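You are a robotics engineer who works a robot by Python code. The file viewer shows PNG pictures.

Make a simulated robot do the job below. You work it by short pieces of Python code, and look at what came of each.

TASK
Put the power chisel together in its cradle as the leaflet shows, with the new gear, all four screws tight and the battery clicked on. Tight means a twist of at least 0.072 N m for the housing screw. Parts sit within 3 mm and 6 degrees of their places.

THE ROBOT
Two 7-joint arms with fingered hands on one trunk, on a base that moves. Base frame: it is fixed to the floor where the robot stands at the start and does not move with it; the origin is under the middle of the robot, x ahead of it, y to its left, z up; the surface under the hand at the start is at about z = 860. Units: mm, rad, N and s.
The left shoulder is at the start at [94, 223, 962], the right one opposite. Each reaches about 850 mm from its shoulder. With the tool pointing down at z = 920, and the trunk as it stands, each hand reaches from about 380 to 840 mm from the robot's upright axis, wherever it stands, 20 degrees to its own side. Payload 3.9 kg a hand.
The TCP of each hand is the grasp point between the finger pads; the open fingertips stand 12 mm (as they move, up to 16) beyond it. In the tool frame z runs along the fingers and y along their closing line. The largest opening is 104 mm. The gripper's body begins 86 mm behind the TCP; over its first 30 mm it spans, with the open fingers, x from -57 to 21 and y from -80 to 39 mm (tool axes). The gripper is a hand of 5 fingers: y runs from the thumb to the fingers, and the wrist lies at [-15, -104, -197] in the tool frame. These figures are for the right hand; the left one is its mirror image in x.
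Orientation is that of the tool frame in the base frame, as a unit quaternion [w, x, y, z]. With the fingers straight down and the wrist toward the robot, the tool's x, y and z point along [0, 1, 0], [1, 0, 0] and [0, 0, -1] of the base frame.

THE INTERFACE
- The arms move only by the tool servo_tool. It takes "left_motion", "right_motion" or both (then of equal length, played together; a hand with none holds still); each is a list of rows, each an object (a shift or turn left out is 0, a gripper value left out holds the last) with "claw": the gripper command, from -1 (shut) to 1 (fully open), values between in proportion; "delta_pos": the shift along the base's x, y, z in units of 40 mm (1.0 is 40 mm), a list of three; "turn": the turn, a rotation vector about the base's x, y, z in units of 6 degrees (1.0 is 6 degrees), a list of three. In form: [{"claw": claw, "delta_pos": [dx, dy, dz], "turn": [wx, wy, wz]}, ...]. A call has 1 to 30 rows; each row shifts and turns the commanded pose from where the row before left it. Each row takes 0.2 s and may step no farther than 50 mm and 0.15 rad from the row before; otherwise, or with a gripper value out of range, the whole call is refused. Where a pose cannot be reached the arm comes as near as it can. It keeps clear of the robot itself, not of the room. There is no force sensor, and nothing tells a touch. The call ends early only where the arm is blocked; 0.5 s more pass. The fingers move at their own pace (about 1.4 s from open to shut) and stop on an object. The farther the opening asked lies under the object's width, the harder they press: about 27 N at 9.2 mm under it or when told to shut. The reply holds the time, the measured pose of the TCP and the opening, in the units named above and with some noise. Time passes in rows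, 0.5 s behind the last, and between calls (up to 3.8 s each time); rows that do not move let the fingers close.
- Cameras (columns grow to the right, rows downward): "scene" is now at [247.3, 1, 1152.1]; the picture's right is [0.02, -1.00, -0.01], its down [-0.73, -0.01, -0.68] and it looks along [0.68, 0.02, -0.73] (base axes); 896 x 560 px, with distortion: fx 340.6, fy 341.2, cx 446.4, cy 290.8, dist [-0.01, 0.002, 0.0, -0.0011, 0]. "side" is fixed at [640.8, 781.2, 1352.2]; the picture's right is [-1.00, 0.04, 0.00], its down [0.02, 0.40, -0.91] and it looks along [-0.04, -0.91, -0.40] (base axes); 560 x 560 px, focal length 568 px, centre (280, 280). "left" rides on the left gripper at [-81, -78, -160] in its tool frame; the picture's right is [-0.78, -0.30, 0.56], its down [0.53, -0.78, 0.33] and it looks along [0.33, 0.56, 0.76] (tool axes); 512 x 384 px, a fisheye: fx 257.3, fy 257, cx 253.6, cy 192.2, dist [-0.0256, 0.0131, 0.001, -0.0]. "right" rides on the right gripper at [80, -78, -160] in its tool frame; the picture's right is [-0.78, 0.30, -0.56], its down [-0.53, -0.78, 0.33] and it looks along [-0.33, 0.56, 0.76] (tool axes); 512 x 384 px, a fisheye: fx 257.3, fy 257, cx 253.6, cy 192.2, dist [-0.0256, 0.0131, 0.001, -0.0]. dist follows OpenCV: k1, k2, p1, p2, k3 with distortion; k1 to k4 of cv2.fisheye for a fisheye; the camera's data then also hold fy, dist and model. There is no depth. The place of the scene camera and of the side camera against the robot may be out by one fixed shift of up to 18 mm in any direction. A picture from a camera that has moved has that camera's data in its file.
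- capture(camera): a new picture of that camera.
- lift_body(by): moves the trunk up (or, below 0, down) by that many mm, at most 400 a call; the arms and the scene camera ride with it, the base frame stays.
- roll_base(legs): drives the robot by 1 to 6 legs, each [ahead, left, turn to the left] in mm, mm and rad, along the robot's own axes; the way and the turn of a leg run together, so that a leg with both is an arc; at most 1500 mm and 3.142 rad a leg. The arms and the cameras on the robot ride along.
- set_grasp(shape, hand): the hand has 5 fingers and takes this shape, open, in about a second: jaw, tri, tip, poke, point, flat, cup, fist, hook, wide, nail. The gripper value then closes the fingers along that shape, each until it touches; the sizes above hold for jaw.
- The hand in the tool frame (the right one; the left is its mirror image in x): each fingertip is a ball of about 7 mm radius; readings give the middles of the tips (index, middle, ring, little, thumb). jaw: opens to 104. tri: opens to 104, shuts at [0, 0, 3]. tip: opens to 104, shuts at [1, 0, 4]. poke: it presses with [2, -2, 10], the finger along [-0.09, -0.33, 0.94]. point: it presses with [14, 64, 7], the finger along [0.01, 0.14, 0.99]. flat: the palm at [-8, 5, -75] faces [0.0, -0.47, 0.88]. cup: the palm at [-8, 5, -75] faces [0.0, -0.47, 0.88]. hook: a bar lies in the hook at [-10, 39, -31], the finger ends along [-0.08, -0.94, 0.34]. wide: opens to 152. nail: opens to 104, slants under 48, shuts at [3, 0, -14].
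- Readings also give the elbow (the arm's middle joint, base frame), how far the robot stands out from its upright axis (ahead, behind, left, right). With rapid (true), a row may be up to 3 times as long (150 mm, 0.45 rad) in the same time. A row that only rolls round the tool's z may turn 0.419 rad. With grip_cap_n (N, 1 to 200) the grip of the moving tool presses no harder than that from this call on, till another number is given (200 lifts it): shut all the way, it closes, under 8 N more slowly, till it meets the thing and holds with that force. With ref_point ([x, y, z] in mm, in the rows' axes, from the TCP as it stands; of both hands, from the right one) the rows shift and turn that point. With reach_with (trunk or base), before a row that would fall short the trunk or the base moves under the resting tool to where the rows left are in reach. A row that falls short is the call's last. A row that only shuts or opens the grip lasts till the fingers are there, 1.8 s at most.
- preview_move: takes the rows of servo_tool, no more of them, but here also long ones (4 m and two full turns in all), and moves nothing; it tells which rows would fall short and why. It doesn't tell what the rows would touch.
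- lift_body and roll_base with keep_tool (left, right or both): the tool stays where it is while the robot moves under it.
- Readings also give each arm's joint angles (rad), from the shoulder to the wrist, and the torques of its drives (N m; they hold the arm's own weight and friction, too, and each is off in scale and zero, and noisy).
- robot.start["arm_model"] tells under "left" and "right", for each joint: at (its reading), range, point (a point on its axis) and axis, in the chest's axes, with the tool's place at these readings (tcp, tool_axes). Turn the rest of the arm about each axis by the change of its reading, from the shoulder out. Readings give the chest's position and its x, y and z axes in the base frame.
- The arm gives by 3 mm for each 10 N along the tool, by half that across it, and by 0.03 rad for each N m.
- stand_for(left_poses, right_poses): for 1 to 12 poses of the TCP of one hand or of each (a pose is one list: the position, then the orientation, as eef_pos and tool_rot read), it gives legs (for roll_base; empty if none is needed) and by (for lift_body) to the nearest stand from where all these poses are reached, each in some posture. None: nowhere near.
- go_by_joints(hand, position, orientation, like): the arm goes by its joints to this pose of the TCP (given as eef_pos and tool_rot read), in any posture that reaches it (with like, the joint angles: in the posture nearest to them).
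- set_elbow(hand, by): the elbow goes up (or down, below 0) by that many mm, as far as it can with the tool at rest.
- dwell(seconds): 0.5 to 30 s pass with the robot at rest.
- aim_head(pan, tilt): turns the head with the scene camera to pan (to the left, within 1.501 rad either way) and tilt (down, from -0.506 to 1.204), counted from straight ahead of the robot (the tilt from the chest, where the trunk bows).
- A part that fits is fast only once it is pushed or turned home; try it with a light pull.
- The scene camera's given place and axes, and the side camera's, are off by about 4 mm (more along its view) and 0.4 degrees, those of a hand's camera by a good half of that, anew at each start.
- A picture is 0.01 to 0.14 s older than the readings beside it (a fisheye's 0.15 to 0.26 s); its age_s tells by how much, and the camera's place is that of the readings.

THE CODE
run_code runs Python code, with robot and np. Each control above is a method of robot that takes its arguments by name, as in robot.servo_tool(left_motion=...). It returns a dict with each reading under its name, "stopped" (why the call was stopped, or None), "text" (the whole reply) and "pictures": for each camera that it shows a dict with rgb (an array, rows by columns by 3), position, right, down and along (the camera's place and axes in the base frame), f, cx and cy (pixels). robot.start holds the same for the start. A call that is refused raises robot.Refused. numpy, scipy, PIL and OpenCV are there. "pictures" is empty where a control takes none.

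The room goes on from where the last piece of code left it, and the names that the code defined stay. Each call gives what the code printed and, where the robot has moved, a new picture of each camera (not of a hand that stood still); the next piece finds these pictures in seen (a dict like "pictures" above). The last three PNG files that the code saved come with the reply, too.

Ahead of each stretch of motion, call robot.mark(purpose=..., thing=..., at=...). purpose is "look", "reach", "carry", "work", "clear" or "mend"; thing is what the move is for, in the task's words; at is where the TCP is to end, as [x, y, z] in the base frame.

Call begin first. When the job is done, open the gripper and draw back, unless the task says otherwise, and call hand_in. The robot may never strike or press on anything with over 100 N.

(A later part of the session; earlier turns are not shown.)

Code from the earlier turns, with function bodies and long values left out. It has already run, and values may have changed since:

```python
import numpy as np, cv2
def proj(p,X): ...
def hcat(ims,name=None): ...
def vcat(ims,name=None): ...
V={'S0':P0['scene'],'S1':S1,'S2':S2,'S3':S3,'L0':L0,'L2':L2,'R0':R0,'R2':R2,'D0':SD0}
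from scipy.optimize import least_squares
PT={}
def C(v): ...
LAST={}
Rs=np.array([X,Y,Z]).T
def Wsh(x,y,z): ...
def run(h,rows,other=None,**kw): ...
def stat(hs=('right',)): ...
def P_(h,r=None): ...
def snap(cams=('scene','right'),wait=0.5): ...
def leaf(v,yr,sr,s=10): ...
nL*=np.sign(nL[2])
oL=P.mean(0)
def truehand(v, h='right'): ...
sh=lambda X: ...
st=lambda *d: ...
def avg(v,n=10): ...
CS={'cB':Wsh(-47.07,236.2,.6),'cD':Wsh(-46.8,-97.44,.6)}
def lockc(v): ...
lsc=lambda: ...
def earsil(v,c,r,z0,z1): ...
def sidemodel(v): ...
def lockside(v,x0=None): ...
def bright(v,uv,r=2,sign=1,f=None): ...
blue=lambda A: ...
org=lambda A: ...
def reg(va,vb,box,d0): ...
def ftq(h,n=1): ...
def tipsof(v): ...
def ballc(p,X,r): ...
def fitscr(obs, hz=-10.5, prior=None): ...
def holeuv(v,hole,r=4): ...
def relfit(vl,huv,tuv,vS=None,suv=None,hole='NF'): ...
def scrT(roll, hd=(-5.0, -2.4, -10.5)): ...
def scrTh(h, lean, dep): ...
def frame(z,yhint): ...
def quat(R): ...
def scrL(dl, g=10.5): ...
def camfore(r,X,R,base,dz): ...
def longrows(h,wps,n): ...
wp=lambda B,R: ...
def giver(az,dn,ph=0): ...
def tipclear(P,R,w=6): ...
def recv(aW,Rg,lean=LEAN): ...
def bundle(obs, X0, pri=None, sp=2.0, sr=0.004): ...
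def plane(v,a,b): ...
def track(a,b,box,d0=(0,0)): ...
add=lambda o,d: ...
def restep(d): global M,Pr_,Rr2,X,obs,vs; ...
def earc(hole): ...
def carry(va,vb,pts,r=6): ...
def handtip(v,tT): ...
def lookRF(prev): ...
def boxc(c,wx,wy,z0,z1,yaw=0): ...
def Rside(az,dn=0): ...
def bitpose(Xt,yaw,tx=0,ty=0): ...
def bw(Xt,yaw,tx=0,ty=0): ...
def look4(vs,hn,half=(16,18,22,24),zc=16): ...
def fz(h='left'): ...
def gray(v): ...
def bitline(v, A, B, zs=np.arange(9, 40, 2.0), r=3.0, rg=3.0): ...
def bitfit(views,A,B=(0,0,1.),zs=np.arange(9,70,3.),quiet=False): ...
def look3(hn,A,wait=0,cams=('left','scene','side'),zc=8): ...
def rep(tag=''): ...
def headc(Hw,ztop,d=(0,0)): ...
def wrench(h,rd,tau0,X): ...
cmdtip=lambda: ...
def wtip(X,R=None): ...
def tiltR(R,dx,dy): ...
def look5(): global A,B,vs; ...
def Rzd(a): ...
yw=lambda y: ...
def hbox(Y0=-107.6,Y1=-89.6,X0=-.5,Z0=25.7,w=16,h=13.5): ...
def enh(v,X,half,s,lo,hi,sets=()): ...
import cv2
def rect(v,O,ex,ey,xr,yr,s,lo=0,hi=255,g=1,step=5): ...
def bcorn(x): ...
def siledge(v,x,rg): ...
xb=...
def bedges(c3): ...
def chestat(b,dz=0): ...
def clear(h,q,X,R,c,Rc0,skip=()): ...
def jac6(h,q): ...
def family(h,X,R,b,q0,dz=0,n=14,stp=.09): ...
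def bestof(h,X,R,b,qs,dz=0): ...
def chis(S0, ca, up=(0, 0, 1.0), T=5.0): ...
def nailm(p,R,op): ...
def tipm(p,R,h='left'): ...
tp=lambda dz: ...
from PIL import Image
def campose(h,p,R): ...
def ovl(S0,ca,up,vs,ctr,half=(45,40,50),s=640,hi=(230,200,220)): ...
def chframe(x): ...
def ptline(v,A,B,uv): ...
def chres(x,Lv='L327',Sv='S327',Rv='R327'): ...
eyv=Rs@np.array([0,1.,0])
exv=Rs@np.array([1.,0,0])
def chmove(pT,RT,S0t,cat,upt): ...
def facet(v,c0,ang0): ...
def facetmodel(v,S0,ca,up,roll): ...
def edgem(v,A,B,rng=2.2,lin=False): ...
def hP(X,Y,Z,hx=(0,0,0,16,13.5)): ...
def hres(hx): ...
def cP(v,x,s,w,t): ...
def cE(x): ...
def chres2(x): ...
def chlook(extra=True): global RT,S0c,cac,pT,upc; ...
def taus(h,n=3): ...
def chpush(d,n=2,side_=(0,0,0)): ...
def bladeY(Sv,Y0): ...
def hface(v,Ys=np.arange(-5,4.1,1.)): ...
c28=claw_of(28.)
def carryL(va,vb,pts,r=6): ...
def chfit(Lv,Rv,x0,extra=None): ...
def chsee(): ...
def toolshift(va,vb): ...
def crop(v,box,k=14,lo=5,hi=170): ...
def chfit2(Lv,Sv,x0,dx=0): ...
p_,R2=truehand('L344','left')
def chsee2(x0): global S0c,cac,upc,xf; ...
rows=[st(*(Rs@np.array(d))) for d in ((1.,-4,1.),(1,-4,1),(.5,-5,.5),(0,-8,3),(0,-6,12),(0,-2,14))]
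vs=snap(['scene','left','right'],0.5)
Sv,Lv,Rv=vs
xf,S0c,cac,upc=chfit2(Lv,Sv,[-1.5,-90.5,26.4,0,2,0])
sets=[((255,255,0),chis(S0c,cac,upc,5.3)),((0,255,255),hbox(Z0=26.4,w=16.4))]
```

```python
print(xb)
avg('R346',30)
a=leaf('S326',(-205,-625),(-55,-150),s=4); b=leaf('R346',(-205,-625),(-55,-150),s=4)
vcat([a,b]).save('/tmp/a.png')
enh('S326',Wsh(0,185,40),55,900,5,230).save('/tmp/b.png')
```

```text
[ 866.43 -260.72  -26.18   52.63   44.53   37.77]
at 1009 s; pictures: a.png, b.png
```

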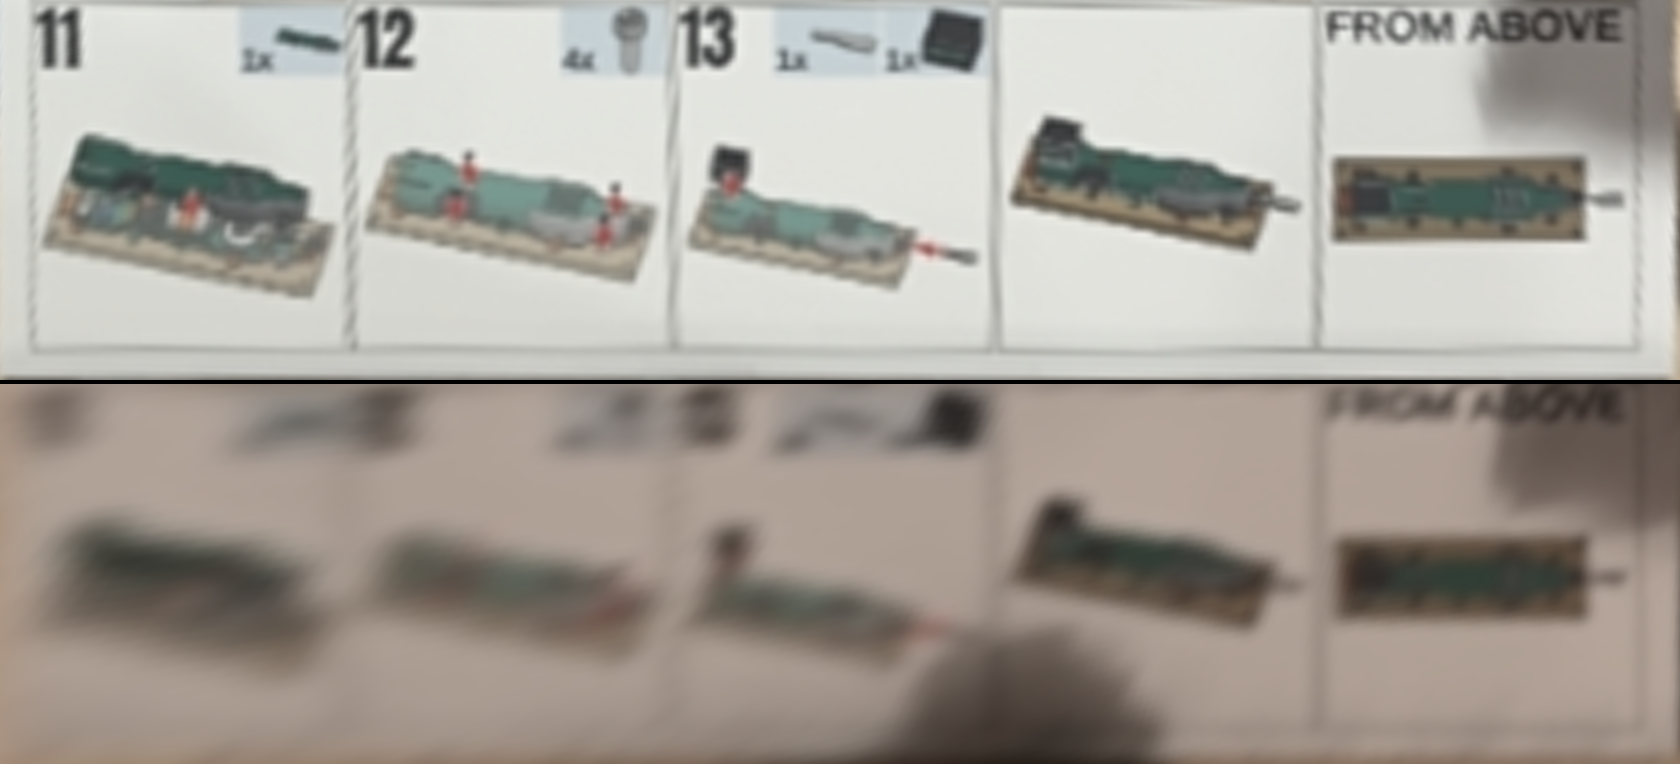

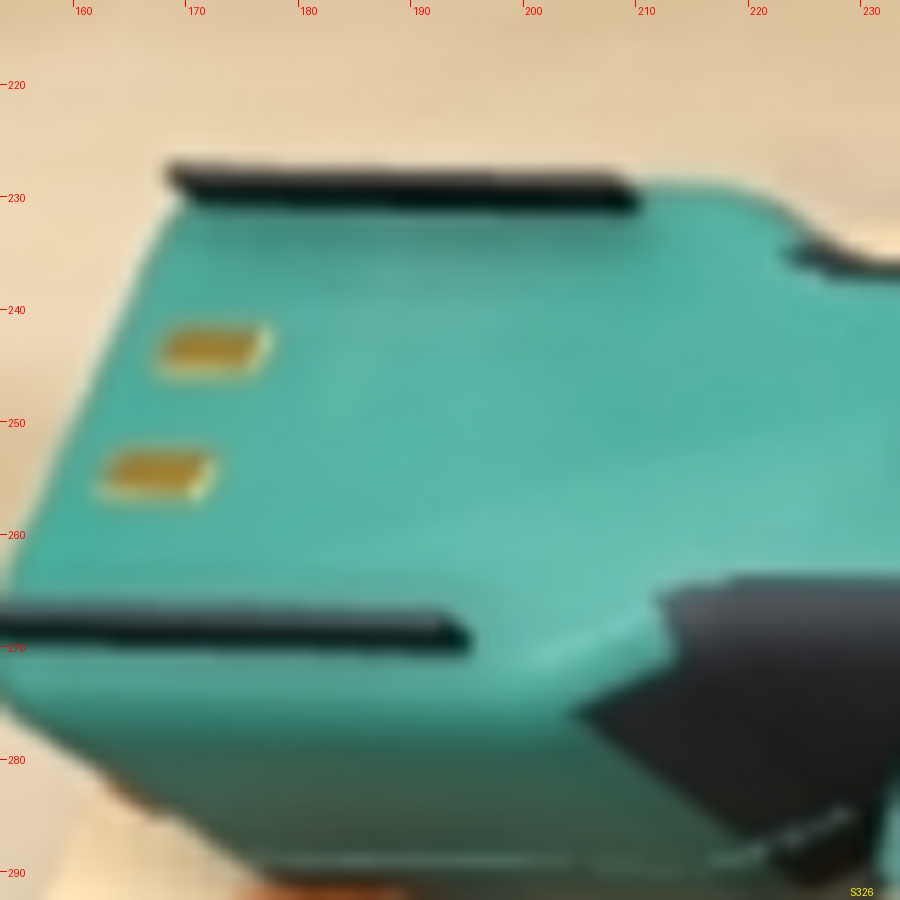

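```python
eyL=np.cross(nL,[0,0,1.]); eyL/=np.linalg.norm(eyL); eyL*=np.sign(eyL[1]); euL=np.cross(eyL,nL); euL*=np.sign(euL[2])
LP=lambda y,s_:oL+(y-oL[1])*eyL+s_*euL
def bestviews(X,ea,eb,n=8):
    out=[]
    for v in V:
        try:
            p=C(v); d=X-p['position']
            if d@p['along']<.35*np.linalg.norm(d): continue
            uv=proj(p,np.array([X,X+ea,X+eb])); H,W=p['rgb'].shape[:2]
            if not(15<uv[0,0]<W-15 and 15<uv[0,1]<H-15): continue
            out.append((round(float(np.linalg.norm(uv[1]-uv[0])),2),round(float(np.linalg.norm(uv[2]-uv[0])),2),v,'f32' in V[v]))
        except Exception as e: pass
    return sorted(out,reverse=True)[:n]
print(len(V))
bv=bestviews(LP(-550,-104),eyL,euL,14); print(bv)
bv2=bestviews(LP(-470,-92),eyL,euL,14); print(bv2)
vcat([hcat([rect(v,LP(-540,-100),-eyL,euL,(-92,78),(-25,28),5,0,230,step=10) for _,_,v,_ in bv[i:i+2]]) for i in range(0,10,2)]).save('/tmp/a.png')
```

```text
854
[(1.4, 1.18, 'S3', False), (1.18, 1.04, 'S12', False), (1.18, 1.04, 'S11', False), (1.17, 1.03, 'S13', False), (1.17, 1.03, 'S10', False), (1.06, 1.39, 'S19', False), (1.06, 1.39, 'S17', False), (1.05, 1.36, 'S14', False), (1.04, 1.36, 'S15', False), (1.04, 1.35, 'S16', False), (0.97, 1.08, 'S239', True), (0.97, 1.08, 'S238', True), (0.97, 1.08, 'S237', True), (0.97, 1.07, 'S278', True)]
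[(1.5, 0.95, 'S317', True), (1.5, 0.95, 'S316', True), (1.5, 0.95, 'S314', True), (1.5, 0.95, 'S313', True), (1.5, 0.95, 'S310', True), (1.49, 0.95, 'S324', True), (1.49, 0.95, 'S323', True), (1.49, 0.95, 'S322', True), (1.49, 0.95, 'S321', False), (1.49, 0.95, 'S320', False), (1.49, 0.95, 'S319', True), (1.49, 0.95, 'S315', True), (1.49, 0.95, 'S309', False), (1.49, 0.95, 'S306', True)]
at 1009 s; pictures: a.png
```

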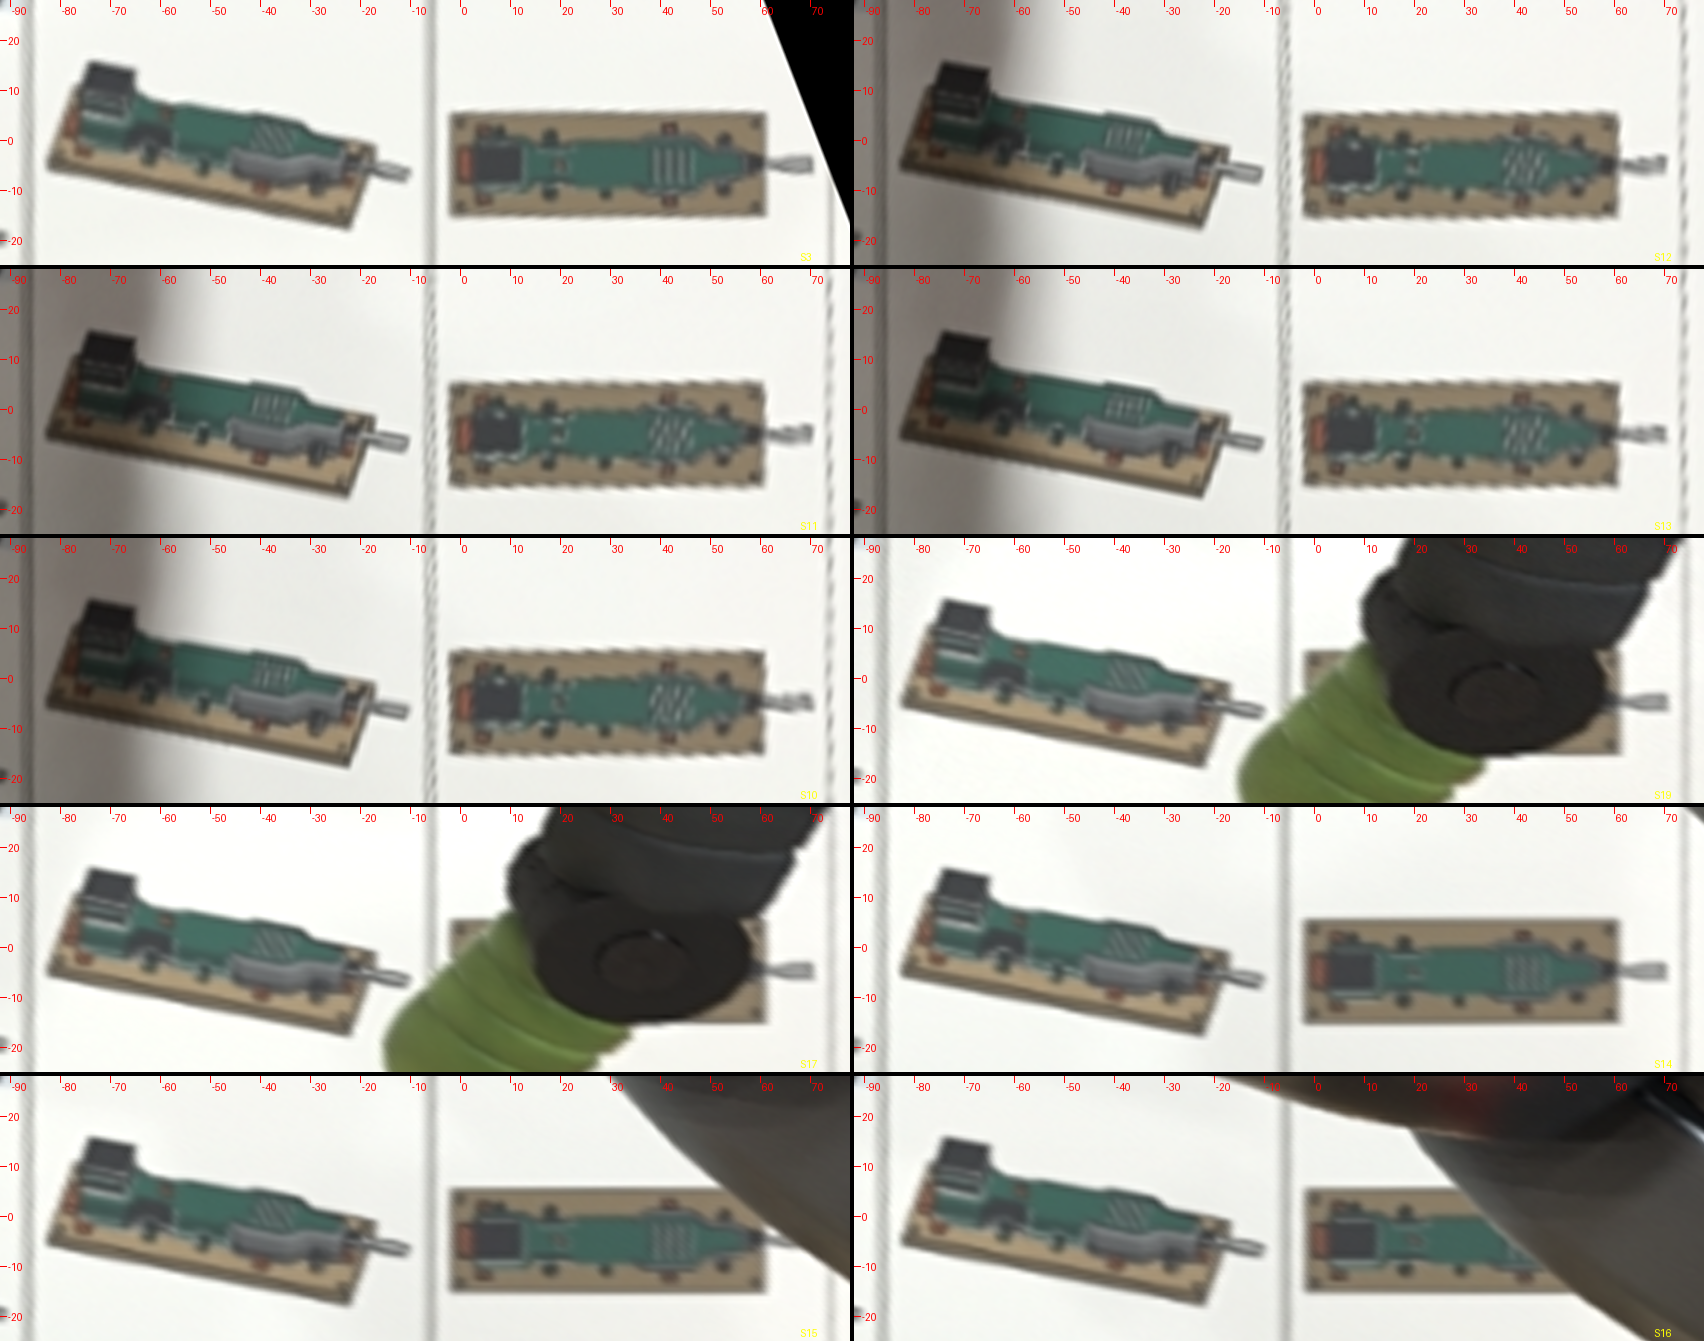

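```python
def rectf(v,O,ex,ey,xr,yr,s):
    xs=np.arange(xr[0],xr[1],1/s); ys=np.arange(yr[1],yr[0],-1/s); X=np.array(O)+xs[None,:,None]*np.array(ex)+ys[:,None,None]*np.array(ey)
    uv=proj(C(v),X.reshape(-1,3)).reshape(len(ys),len(xs),2).astype(np.float32); a=V[v].get('f32',V[v]['rgb']).astype(np.float32)
    return cv2.remap(a,uv[...,0],uv[...,1],cv2.INTER_CUBIC)
def superres(O,xr,yr,ref,X,nmax=400,thr=.965,s=8,minscale=.8):
    A=rectf(ref,O,-eyL,euL,xr,yr,s); g0=cv2.GaussianBlur(A.mean(2),(0,0),3); acc=[]; used=[]
    for sc,sc2,v,_ in bestviews(X,eyL,euL,nmax):
        if sc<minscale or sc2<.6: continue
        B=rectf(v,O,-eyL,euL,xr,yr,s); g=cv2.GaussianBlur(B.mean(2),(0,0),3); M=np.eye(2,3,dtype=np.float32)
        try: cc,M=cv2.findTransformECC(g0,g,M,cv2.MOTION_AFFINE,(3,60,1e-5),None,1)
        except Exception: continue
        if cc<thr: continue
        B=cv2.warpAffine(B,M,(A.shape[1],A.shape[0]),flags=cv2.INTER_CUBIC+cv2.WARP_INVERSE_MAP,borderMode=cv2.BORDER_REPLICATE)
        acc.append(B*(A.mean((0,1))/B.mean((0,1)))); used.append(v)
    print(len(used),used[:30]); return np.mean(acc,0)
SRa=superres(LP(-540,-100),(-5,73),(-19,10),'S14',LP(-550,-104),thr=.985)
SRb=superres(LP(-540,-100),(-85,-8),(-21,20),'S14',LP(-470,-92),thr=.985)
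def sharp(a,k=1.6,sg=5): return a+k*(a-cv2.GaussianBlur(a,(0,0),sg))
def toim(a,lo,hi,z=3): return Image.fromarray((255*np.clip((cv2.resize(a,None,fx=z,fy=z,interpolation=cv2.INTER_CUBIC)-lo)/(hi-lo),0,1)).astype(np.uint8))
vcat([toim(sharp(SRa),20,210),toim(sharp(SRb),20,210)]).save('/tmp/a.png')
```

```text
74 ['S12', 'S11', 'S13', 'S10', 'S14', 'S239', 'S238', 'S237', 'S278', 'S259', 'S246', 'S245', 'S244', 'S243', 'S242', 'S241', 'S240', 'S230', 'S191', 'S190', 'S189', 'S188', 'S266', 'S265', 'S263', 'S258', 'S257', 'S256', 'S255', 'S254']
60 ['S3', 'S14', 'S15', 'S16', 'S239', 'S238', 'S237', 'S278', 'S259', 'S258', 'S257', 'S256', 'S255', 'S254', 'S246', 'S243', 'S280', 'S279', 'S266', 'S265', 'S263', 'S245', 'S244', 'S242', 'S241', 'S240', 'S236', 'S233', 'S232', 'S226']
at 1009 s; pictures: a.png
```

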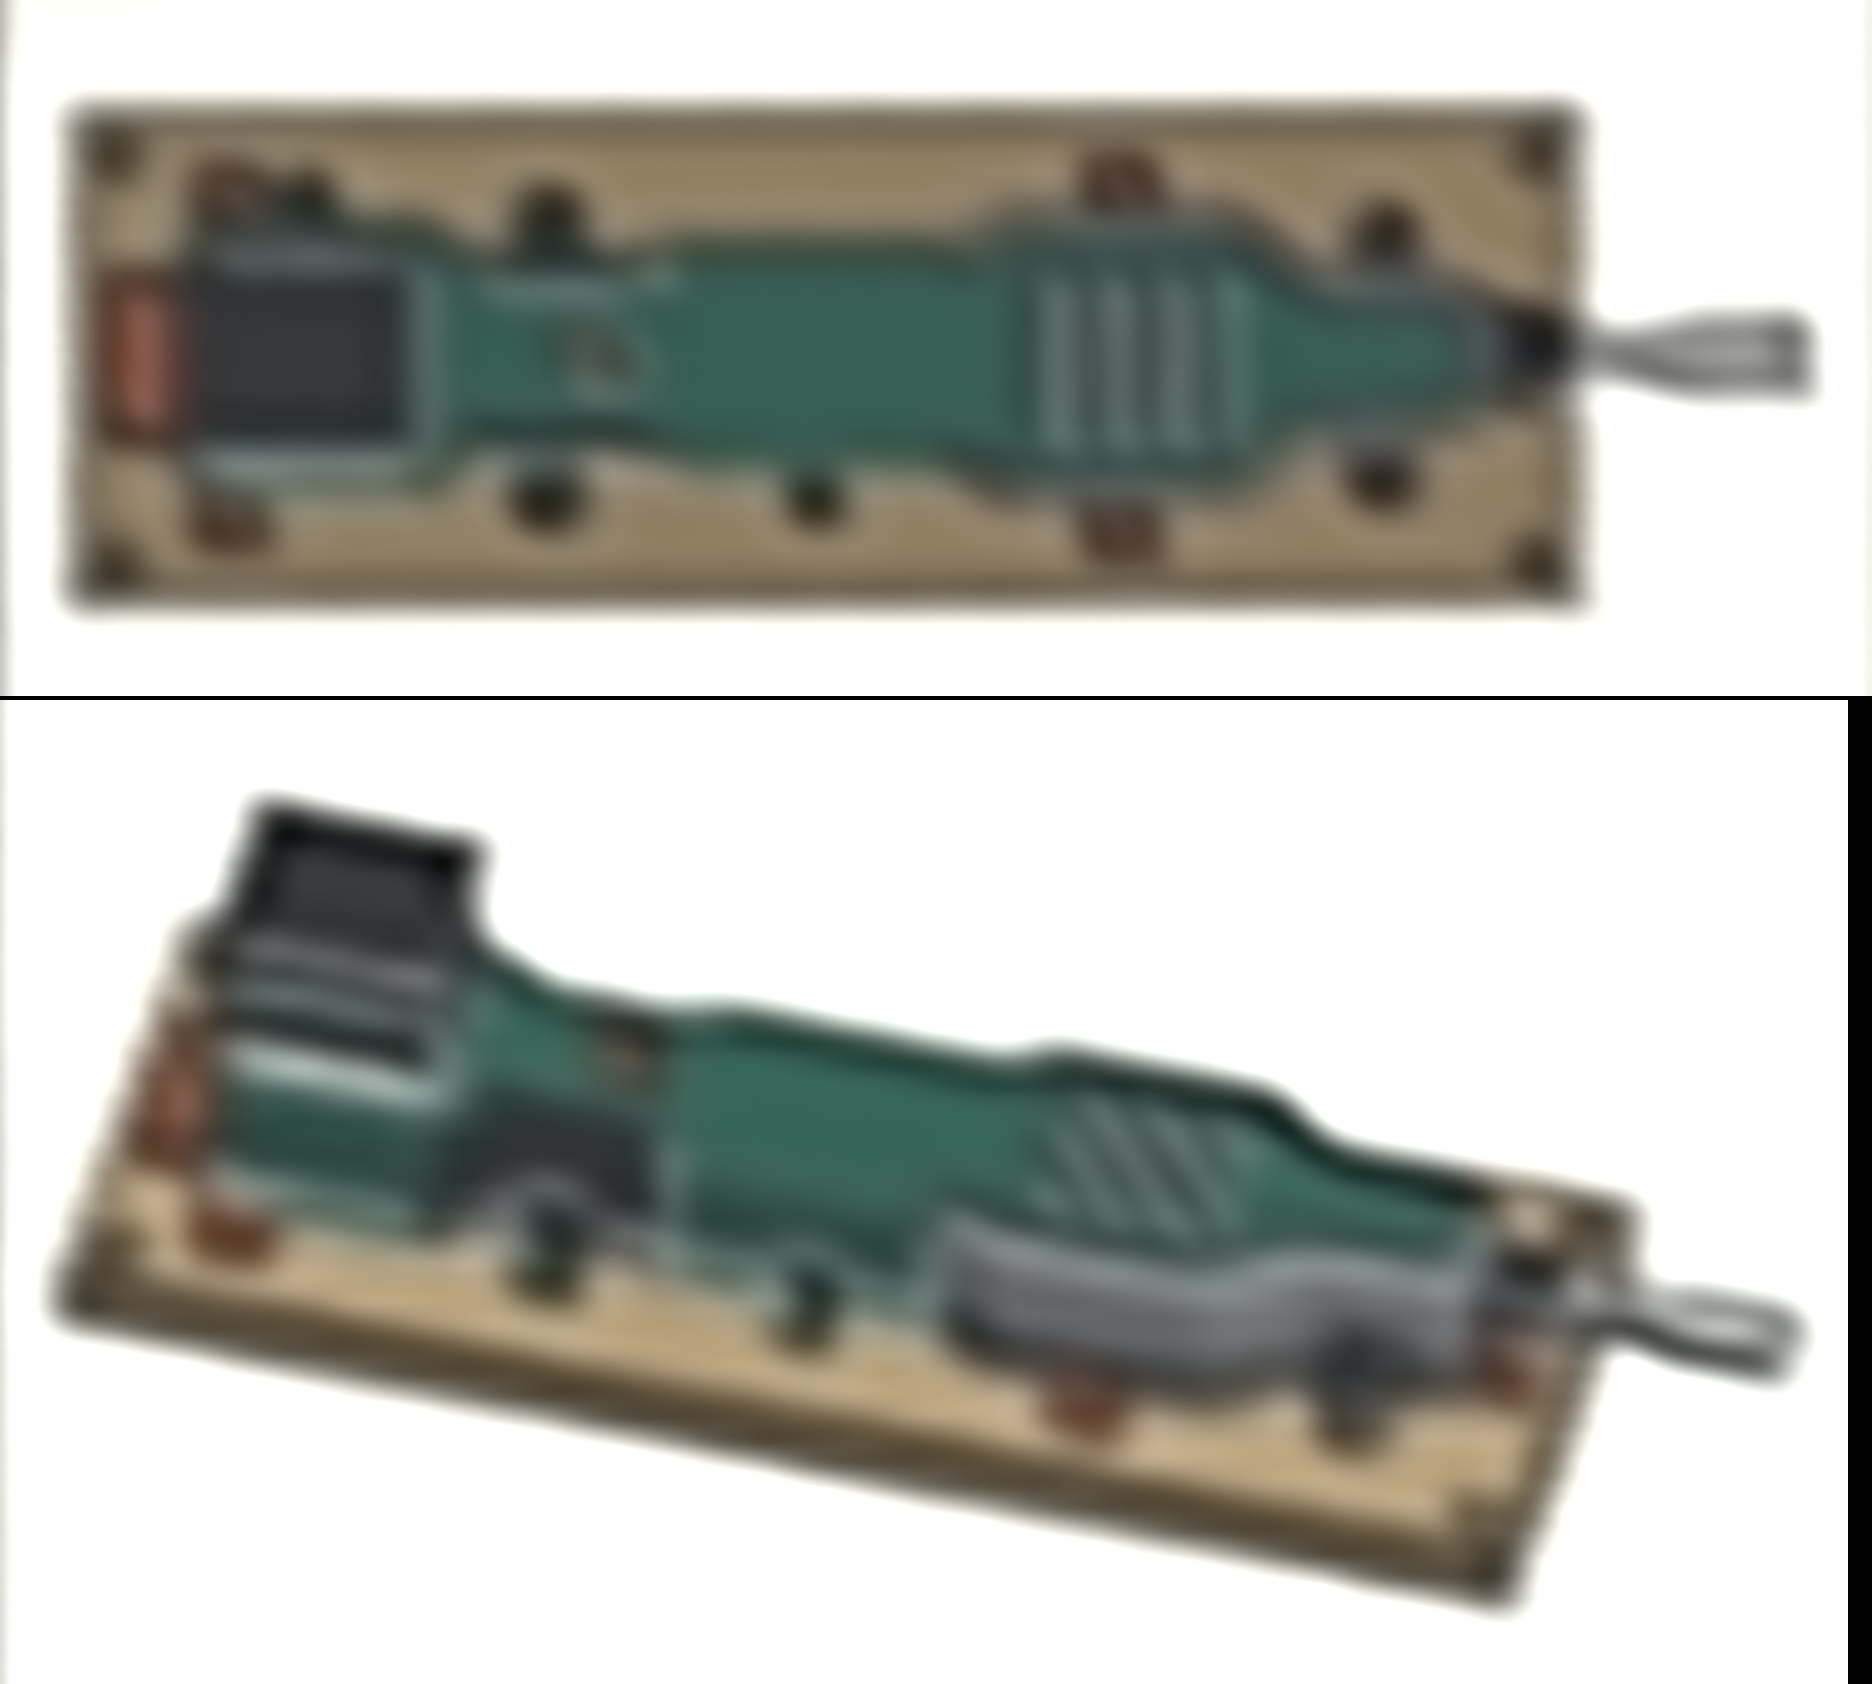

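```python
print({k:sh(np.array(v)).round(1).tolist() for k,v in CS.items()})
print({k:sh(np.array(v)).round(1).tolist() for k,v in PT.items()})
g=SRa.mean(2); r0=int(355/3)
for nm,rows_ in (('mid',slice(r0-14,r0+14)),):
    pr=SRa[rows_].mean(0); print(nm); print(np.c_[np.arange(10,175,3)*3,pr[10:175:3].round()].astype(int).tolist())
bv=bestviews(Wsh(0,191,47.3),exv,eyv,400); print([x for x in bv if int(x[2][1:])>=255][:25])
```

```text
{'cB': [-47.1, 236.2, 0.6], 'cD': [-46.8, -97.4, 0.6], 'cC': [47.6, -97.1, 0.6]}
{'cA': [46.9, 236.3, 0.4], 'cB': [-47.2, 236.3, 0.6], 'cC': [47.0, -96.9, 0.7], 'cD': [-47.0, -97.2, 0.7], 'FL': [228.2, -432.1, -4.0], 'FR': [227.2, -487.0, -4.0], 'g1': [257.4, -128.5, 143.8], 'g2': [247.6, -47.6, 146.1], 'g3': [208.5, -129.5, 70.3], 'g4': [128.4, -59.1, 25.2], 'lf15': [272.6, 90.4, 192.1], 'lf17': [275.1, 37.6, 191.9], 'lf18': [276.2, 11.0, 191.5], 'lf20': [278.2, -42.4, 191.1], 'lf31': [264.3, 39.7, 173.3], 'lf32': [265.5, 12.6, 173.0], 'lf33': [266.8, -14.1, 173.0], 'lf34': [267.5, -41.4, 172.7], 'lf36': [269.7, -95.9, 172.6], 'lf37': [270.8, -123.1, 172.5], 'lf38': [271.9, -150.4, 172.4], 'lf39': [273.1, -177.8, 172.5], 'lf40': [274.0, -205.5, 172.3], 'lf41': [275.3, -232.8, 172.4], 'lf43': [250.8, 97.1, 154.1], 'lf45': [252.7, 41.7, 153.5], 'lf46': [254.0, 14.4, 153.6], 'lf48': [256.2, -40.5, 153.3], 'lf49': [257.3, -68.3, 153.1], 'lf51': [259.5, -123.6, 153.2], 'lf52': [260.6, -151.2, 152.9], 'lf54': [262.9, -207.3, 152.7], 'lf55': [264.1, -235.4, 152.8], 'lf56': [265.3, -263.4, 153.0], 'lf57': [239.0, 100.2, 134.0], 'lf59': [241.2, 44.5, 133.6], 'lf60': [242.3, 16.4, 133.4], 'lf62': [244.6, -39.7, 133.3], 'lf63': [245.9, -68.1, 133.1], 'lf65': [248.0, -124.2, 132.9], 'lf66': [249.1, -152.2, 132.8], 'lf67': [250.1, -180.9, 132.6], 'lf68':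 [251.4, -209.2, 132.7], 'lf69': [252.6, -237.5, 132.6], 'lf70': [253.7, -266.3, 132.6], 'lf71': [226.4, 103.2, 112.9], 'lf72': [228.0, 75.0, 113.0], 'lf73': [228.8, 46.6, 113.0], 'lf74': [230.2, 18.4, 112.6], 'lf75': [231.3, -10.3, 112.5], 'lf78': [234.8, -96.0, 111.9], 'lf80': [236.7, -153.3, 111.7], 'lf81': [238.2, -182.3, 111.7], 'lf83': [240.3, -239.9, 111.5], 'lf85': [214.6, 106.9, 92.3], 'lf86': [215.6, 78.1, 91.5], 'lf87': [216.4, 49.1, 91.2], 'lf88': [217.7, 20.3, 91.0], 'lf89': [218.9, -8.9, 91.0], 'lf91': [221.1, -66.7, 90.6], 'lf92': [222.3, -96.1, 90.3], 'lf95': [225.5, -183.8, 89.7], 'lf96': [226.7, -213.1, 89.7], 'lf97': [228.1, -243.0, 90.1], 'lf98': [229.1, -272.4, 89.6], 'lf99': [201.2, 110.3, 69.7], 'lf101': [203.6, 51.7, 69.1], 'lf102': [204.8, 22.2, 69.1], 'lf104': [207.1, -36.7, 68.6], 'lf105': [208.1, -66.3, 68.2], 'lf106': [209.3, -95.8, 68.1], 'lf107': [210.2, -125.5, 67.7], 'lf110': [214.0, -215.4, 67.6], 'lf111': [215.1, -245.4, 67.4], 'lf112': [216.3, -275.8, 67.5], 'lf114': [188.7, 84.5, 46.3], 'lf116': [191.2, 24.3, 45.9], 'lf119': [194.7, -66.0, 45.1], 'lf121': [197.0, -126.5, 44.8], 'lf122': [198.1, -156.5, 44.6], 'lf124': [200.1, -217.6, 44.0], 'lf126': [202.6, -278.6, 43.5], 'lf127': [176.5, 120.0, 20.7], 'lf128': [175.4, 87.8, 22.8], 'lf129': [176.5, 57.3, 22.8], 'lf130': [179.1, 27.3, 20.8], 'lf131': [178.6, -4.1, 22.2], 'lf132': [179.6, -34.6, 21.4], 'lf133': [180.7, -65.4, 21.2], 'lf135': [183.1, -127.1, 20.8], 'lf137': [185.6, -188.8, 20.5], 'lf138': [187.0, -219.9, 20.3], 'lf140': [189.3, -282.5, 19.8], 'lf5': [287.9, -17.0, 209.9], 'lf6': [288.9, -43.3, 209.9], 'lf8': [291.0, -96.0, 210.0], 'lf9': [292.5, -122.3, 210.0], 'lf10': [293.6, -148.9, 209.8], 'lf12': [295.8, -201.8, 210.0], 'lf13': [297.0, -228.6, 210.0], 'lf14': [298.2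, -255.5, 210.2], 'lf28': [287.3, -257.8, 191.7], 'lf42': [276.5, -260.9, 172.4], 'lf118': [193.6, -35.6, 45.3], 'co0': [26.9, 215.9, 2.6], 'co1': [-31.8, 214.6, 2.0], 'co2': [24.9, 156.2, -0.1], 'co3': [-27.0, 157.6, -0.1], 'co4': [30.9, 30.7, 0.4], 'co5': [-30.8, 29.3, -0.2], 'co6': [28.5, -33.4, -0.3], 'co7': [-28.6, -34.5, 0.5], 'co8': [14.9, -81.5, 0.9], 'co9': [-14.9, -82.1, 0.8], 'cA2': [47.1, 236.8, 0.2], 'cC2': [47.4, -96.7, 0.2], 'cD2': [-47.9, -97.0, 2.4], 'RL': [425.5, -431.3, -4.3], 'RR': [423.0, -495.0, -4.0], 'post0': [289.5, -460.4, 22.2], 'FLc': [-27.9, -62.5, 13.8], 'FRc': [27.2, -62.5, 13.9], 'RLc': [-32.3, 134.7, 13.9], 'RRc': [31.7, 134.7, 13.9], 'postc': [-0.2, -0.3, 41.0], 'bB': [327.6, 177.5, 0.0], 'bA': [344.8, 343.4, -0.0], 'gear': [292.3, 340.8, 10.7], 'cam': [327.5, 264.7, 0.2], 'cap': [306.4, 213.8, 21.8], 'blk1': [283.6, 269.6, 29.0], 'blk2': [273.1, 260.3, 28.9], 'matFR': [245.8, 161.9, -8.8], 'matBR': [384.8, 156.8, -8.8], 'stripFL': [353.9, 293.8, 3.6], 'scr0': [365.0, 276.7, 11.7], 'scr1': [364.3, 248.8, 11.3], 'scr2': [363.4, 221.0, 11.0], 'scr3': [361.7, 193.4, 10.9], 'fl1': [374.3, 344.5, 22.5], 'fl2': [373.1, 314.2, 21.9], 'fl3': [382.2, 343.7, 24.3], 'fl4': [380.5, 313.8, 24.1], 'wb1': [341.8, 333.0, 2.0], 'wb2': [343.4, 363.5, 1.2], 'bB2': [149.9, 231.2, -10.3], 'gear38': [1.2, -1.2, 58.5]}
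mid
[[30, 221, 221, 216], [39, 216, 215, 209], [48, 203, 202, 196], [57, 185, 182, 175], [66, 163, 158, 151], [75, 142, 135, 127], [84, 125, 114, 105], [93, 111, 97, 87], [102, 103, 85, 75], [111, 101, 79, 68], [120, 103, 78, 67], [129, 108, 80, 69], [138, 111, 82, 72], [147, 110, 81, 72], [156, 104, 78, 70], [165, 96, 73, 67], [174, 87, 69, 65], [183, 79, 66, 63], [192, 73, 63, 62], [201, 68, 62, 62], [210, 64, 61, 62], [219, 62, 61, 63], [228, 61, 61, 63], [237, 61, 62, 64], [246, 60, 62, 64], [255, 60, 62, 64], [264, 60, 62, 64], [273, 60, 62, 64], [282, 60, 62, 64], [291, 60, 62, 64], [300, 60, 62, 64], [309, 60, 62, 64], [318, 60, 62, 64], [327, 60, 62, 64], [336, 60, 62, 64], [345, 60, 62, 64], [354, 59, 61, 64], [363, 59, 61, 63], [372, 58, 62, 63], [381, 59, 63, 64], [390, 60, 67, 67], [399, 64, 72, 72], [408, 68, 79, 78], [417, 73, 86, 84], [426, 74, 90, 87], [435, 73, 92, 88], [444, 70, 92, 87], [453, 67, 90, 85], [462, 65, 90, 83], [471, 63, 89, 83], [480, 63, 89, 83], [489, 63, 90, 83], [498, 63, 90, 83], [507, 63, 90, 83], [516, 63, 89, 83]]
Traceback (most recent call last):
  File "code684", line 6, in <module>
    bv=bestviews(Wsh(0,191,47.3),exv,eyv,400); print([x for x in bv if int(x[2][1:])>=255][:25])
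                                                                       ~~~^^^^^^^^^^
ValueError: invalid literal for int() with base 10: 'x'
at 1009 s; pictures: none, as the robot has not moved
```

```python
bv=bestviews(Wsh(0,191,47.3),exv,eyv,900); c_=[x for x in bv if x[2][1:].isdigit() and int(x[2][1:])>=225]; print(c_[:40])
sel=[x[2] for x in c_ if x[2][0]=='L'][:24:4]+[x[2] for x in c_ if x[2][0]=='R'][:18:3]
ims=[enh(v,Wsh(0,191,47.3),42,470,5,230) for v in sel if True]
vcat([hcat(ims[i:i+4]) for i in range(0,len(ims),4)]).save('/tmp/a.png')
```

```text
[(1.18, 0.89, 'R258', True), (1.16, 0.89, 'R257', True), (1.15, 0.88, 'R256', True), (1.15, 0.88, 'R255', True), (1.12, 0.88, 'R254', True), (1.08, 0.87, 'R253', True), (1.03, 1.2, 'S239', True), (1.03, 1.2, 'S238', True), (1.03, 1.2, 'S237', True), (1.02, 1.2, 'S259', True), (1.02, 1.2, 'S258', True), (1.02, 1.2, 'S257', True), (1.02, 1.2, 'S256', True), (1.02, 1.2, 'S255', True), (1.02, 1.2, 'S254', True), (1.02, 1.19, 'S278', True), (1.02, 1.19, 'S266', True), (1.02, 1.19, 'S265', True), (1.02, 1.19, 'S263', True), (1.02, 1.19, 'S246', True), (1.02, 1.19, 'S245', True), (1.02, 1.19, 'S244', True), (1.02, 1.19, 'S243', True), (1.02, 1.19, 'S242', True), (1.02, 1.19, 'S241', False), (1.02, 1.19, 'S240', True), (1.02, 1.19, 'S236', True), (1.02, 1.19, 'S233', True), (1.02, 1.19, 'S232', True), (1.02, 1.19, 'S231', True), (1.02, 1.19, 'S230', True), (1.02, 1.19, 'S227', True), (1.01, 1.19, 'S280', False), (1.01, 1.19, 'S279', False), (1.01, 1.18, 'S297', False), (1.01, 1.18, 'S296', False), (1.01, 1.18, 'S295', False), (1.01, 1.18, 'S294', True), (1.01, 1.18, 'S293', True), (1.01, 1.18, 'S291', False)]
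at 1009 s; pictures: a.png
```

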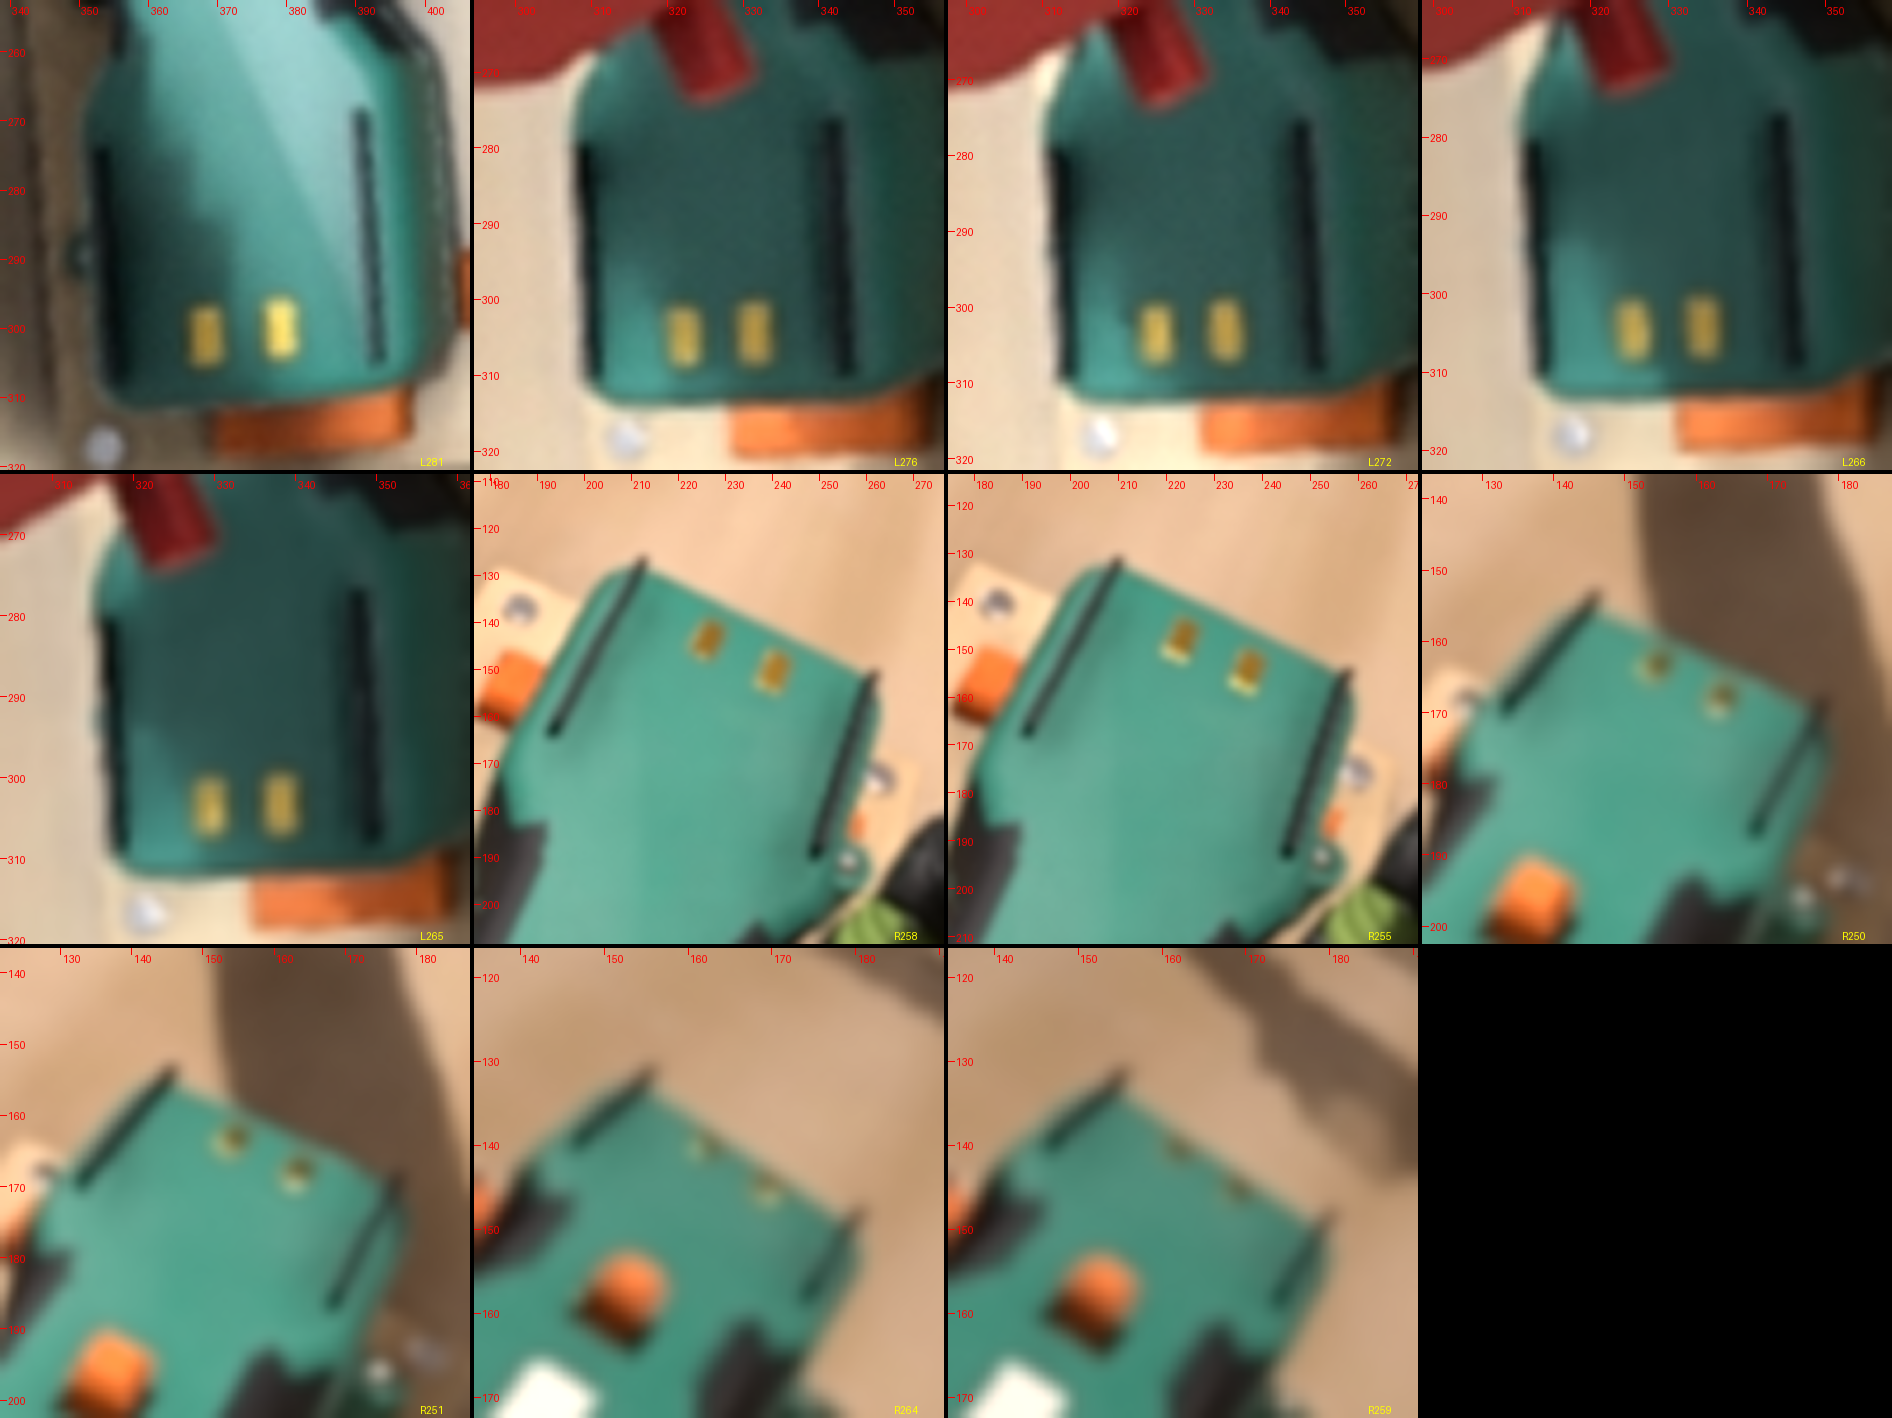

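```python
def rails(xi=23.3,xo=25.7,y0=167.5,y1=214.5,h=4.,dx=0,dy=0):
    c=[]
    for s in (1,-1):
        for X,Z in ((xi,47.3),(xi,47.3+h),(xo,47.3+h),(xo,47.3)): c.append(np.array([Wsh(s*X+dx,Y+dy,Z) for Y in np.linspace(y0,y1,24)]))
    for s in (1,-1):
        c.append(np.array([Wsh(s*7+a+dx,Y+dy,47.6) for a in (-2.5,2.5) for Y in np.linspace(201,211,6)]))
    return c
O47=Wsh(0,0,47.3)
ims=[rect(v,O47,eyv,-exv,(155,228),(-36,36),8,5,220) for v in ('R258','L281','S239','S326','L276','S281' if 'S281' in V else 'S280')]
vcat([hcat(ims[:3]),hcat(ims[3:])]).save('/tmp/a.png')
for v in ('R258','L281','S239','S326','L276'): print(v,sh(C(v)['position']).round())
```

```text
R258 [-14.  48. 211.]
L281 [-93. 168. 360.]
S239 [-170.   54.  249.]
S326 [-193.  -98.  363.]
L276 [-157.  167.  360.]
at 1009 s; pictures: a.png
```

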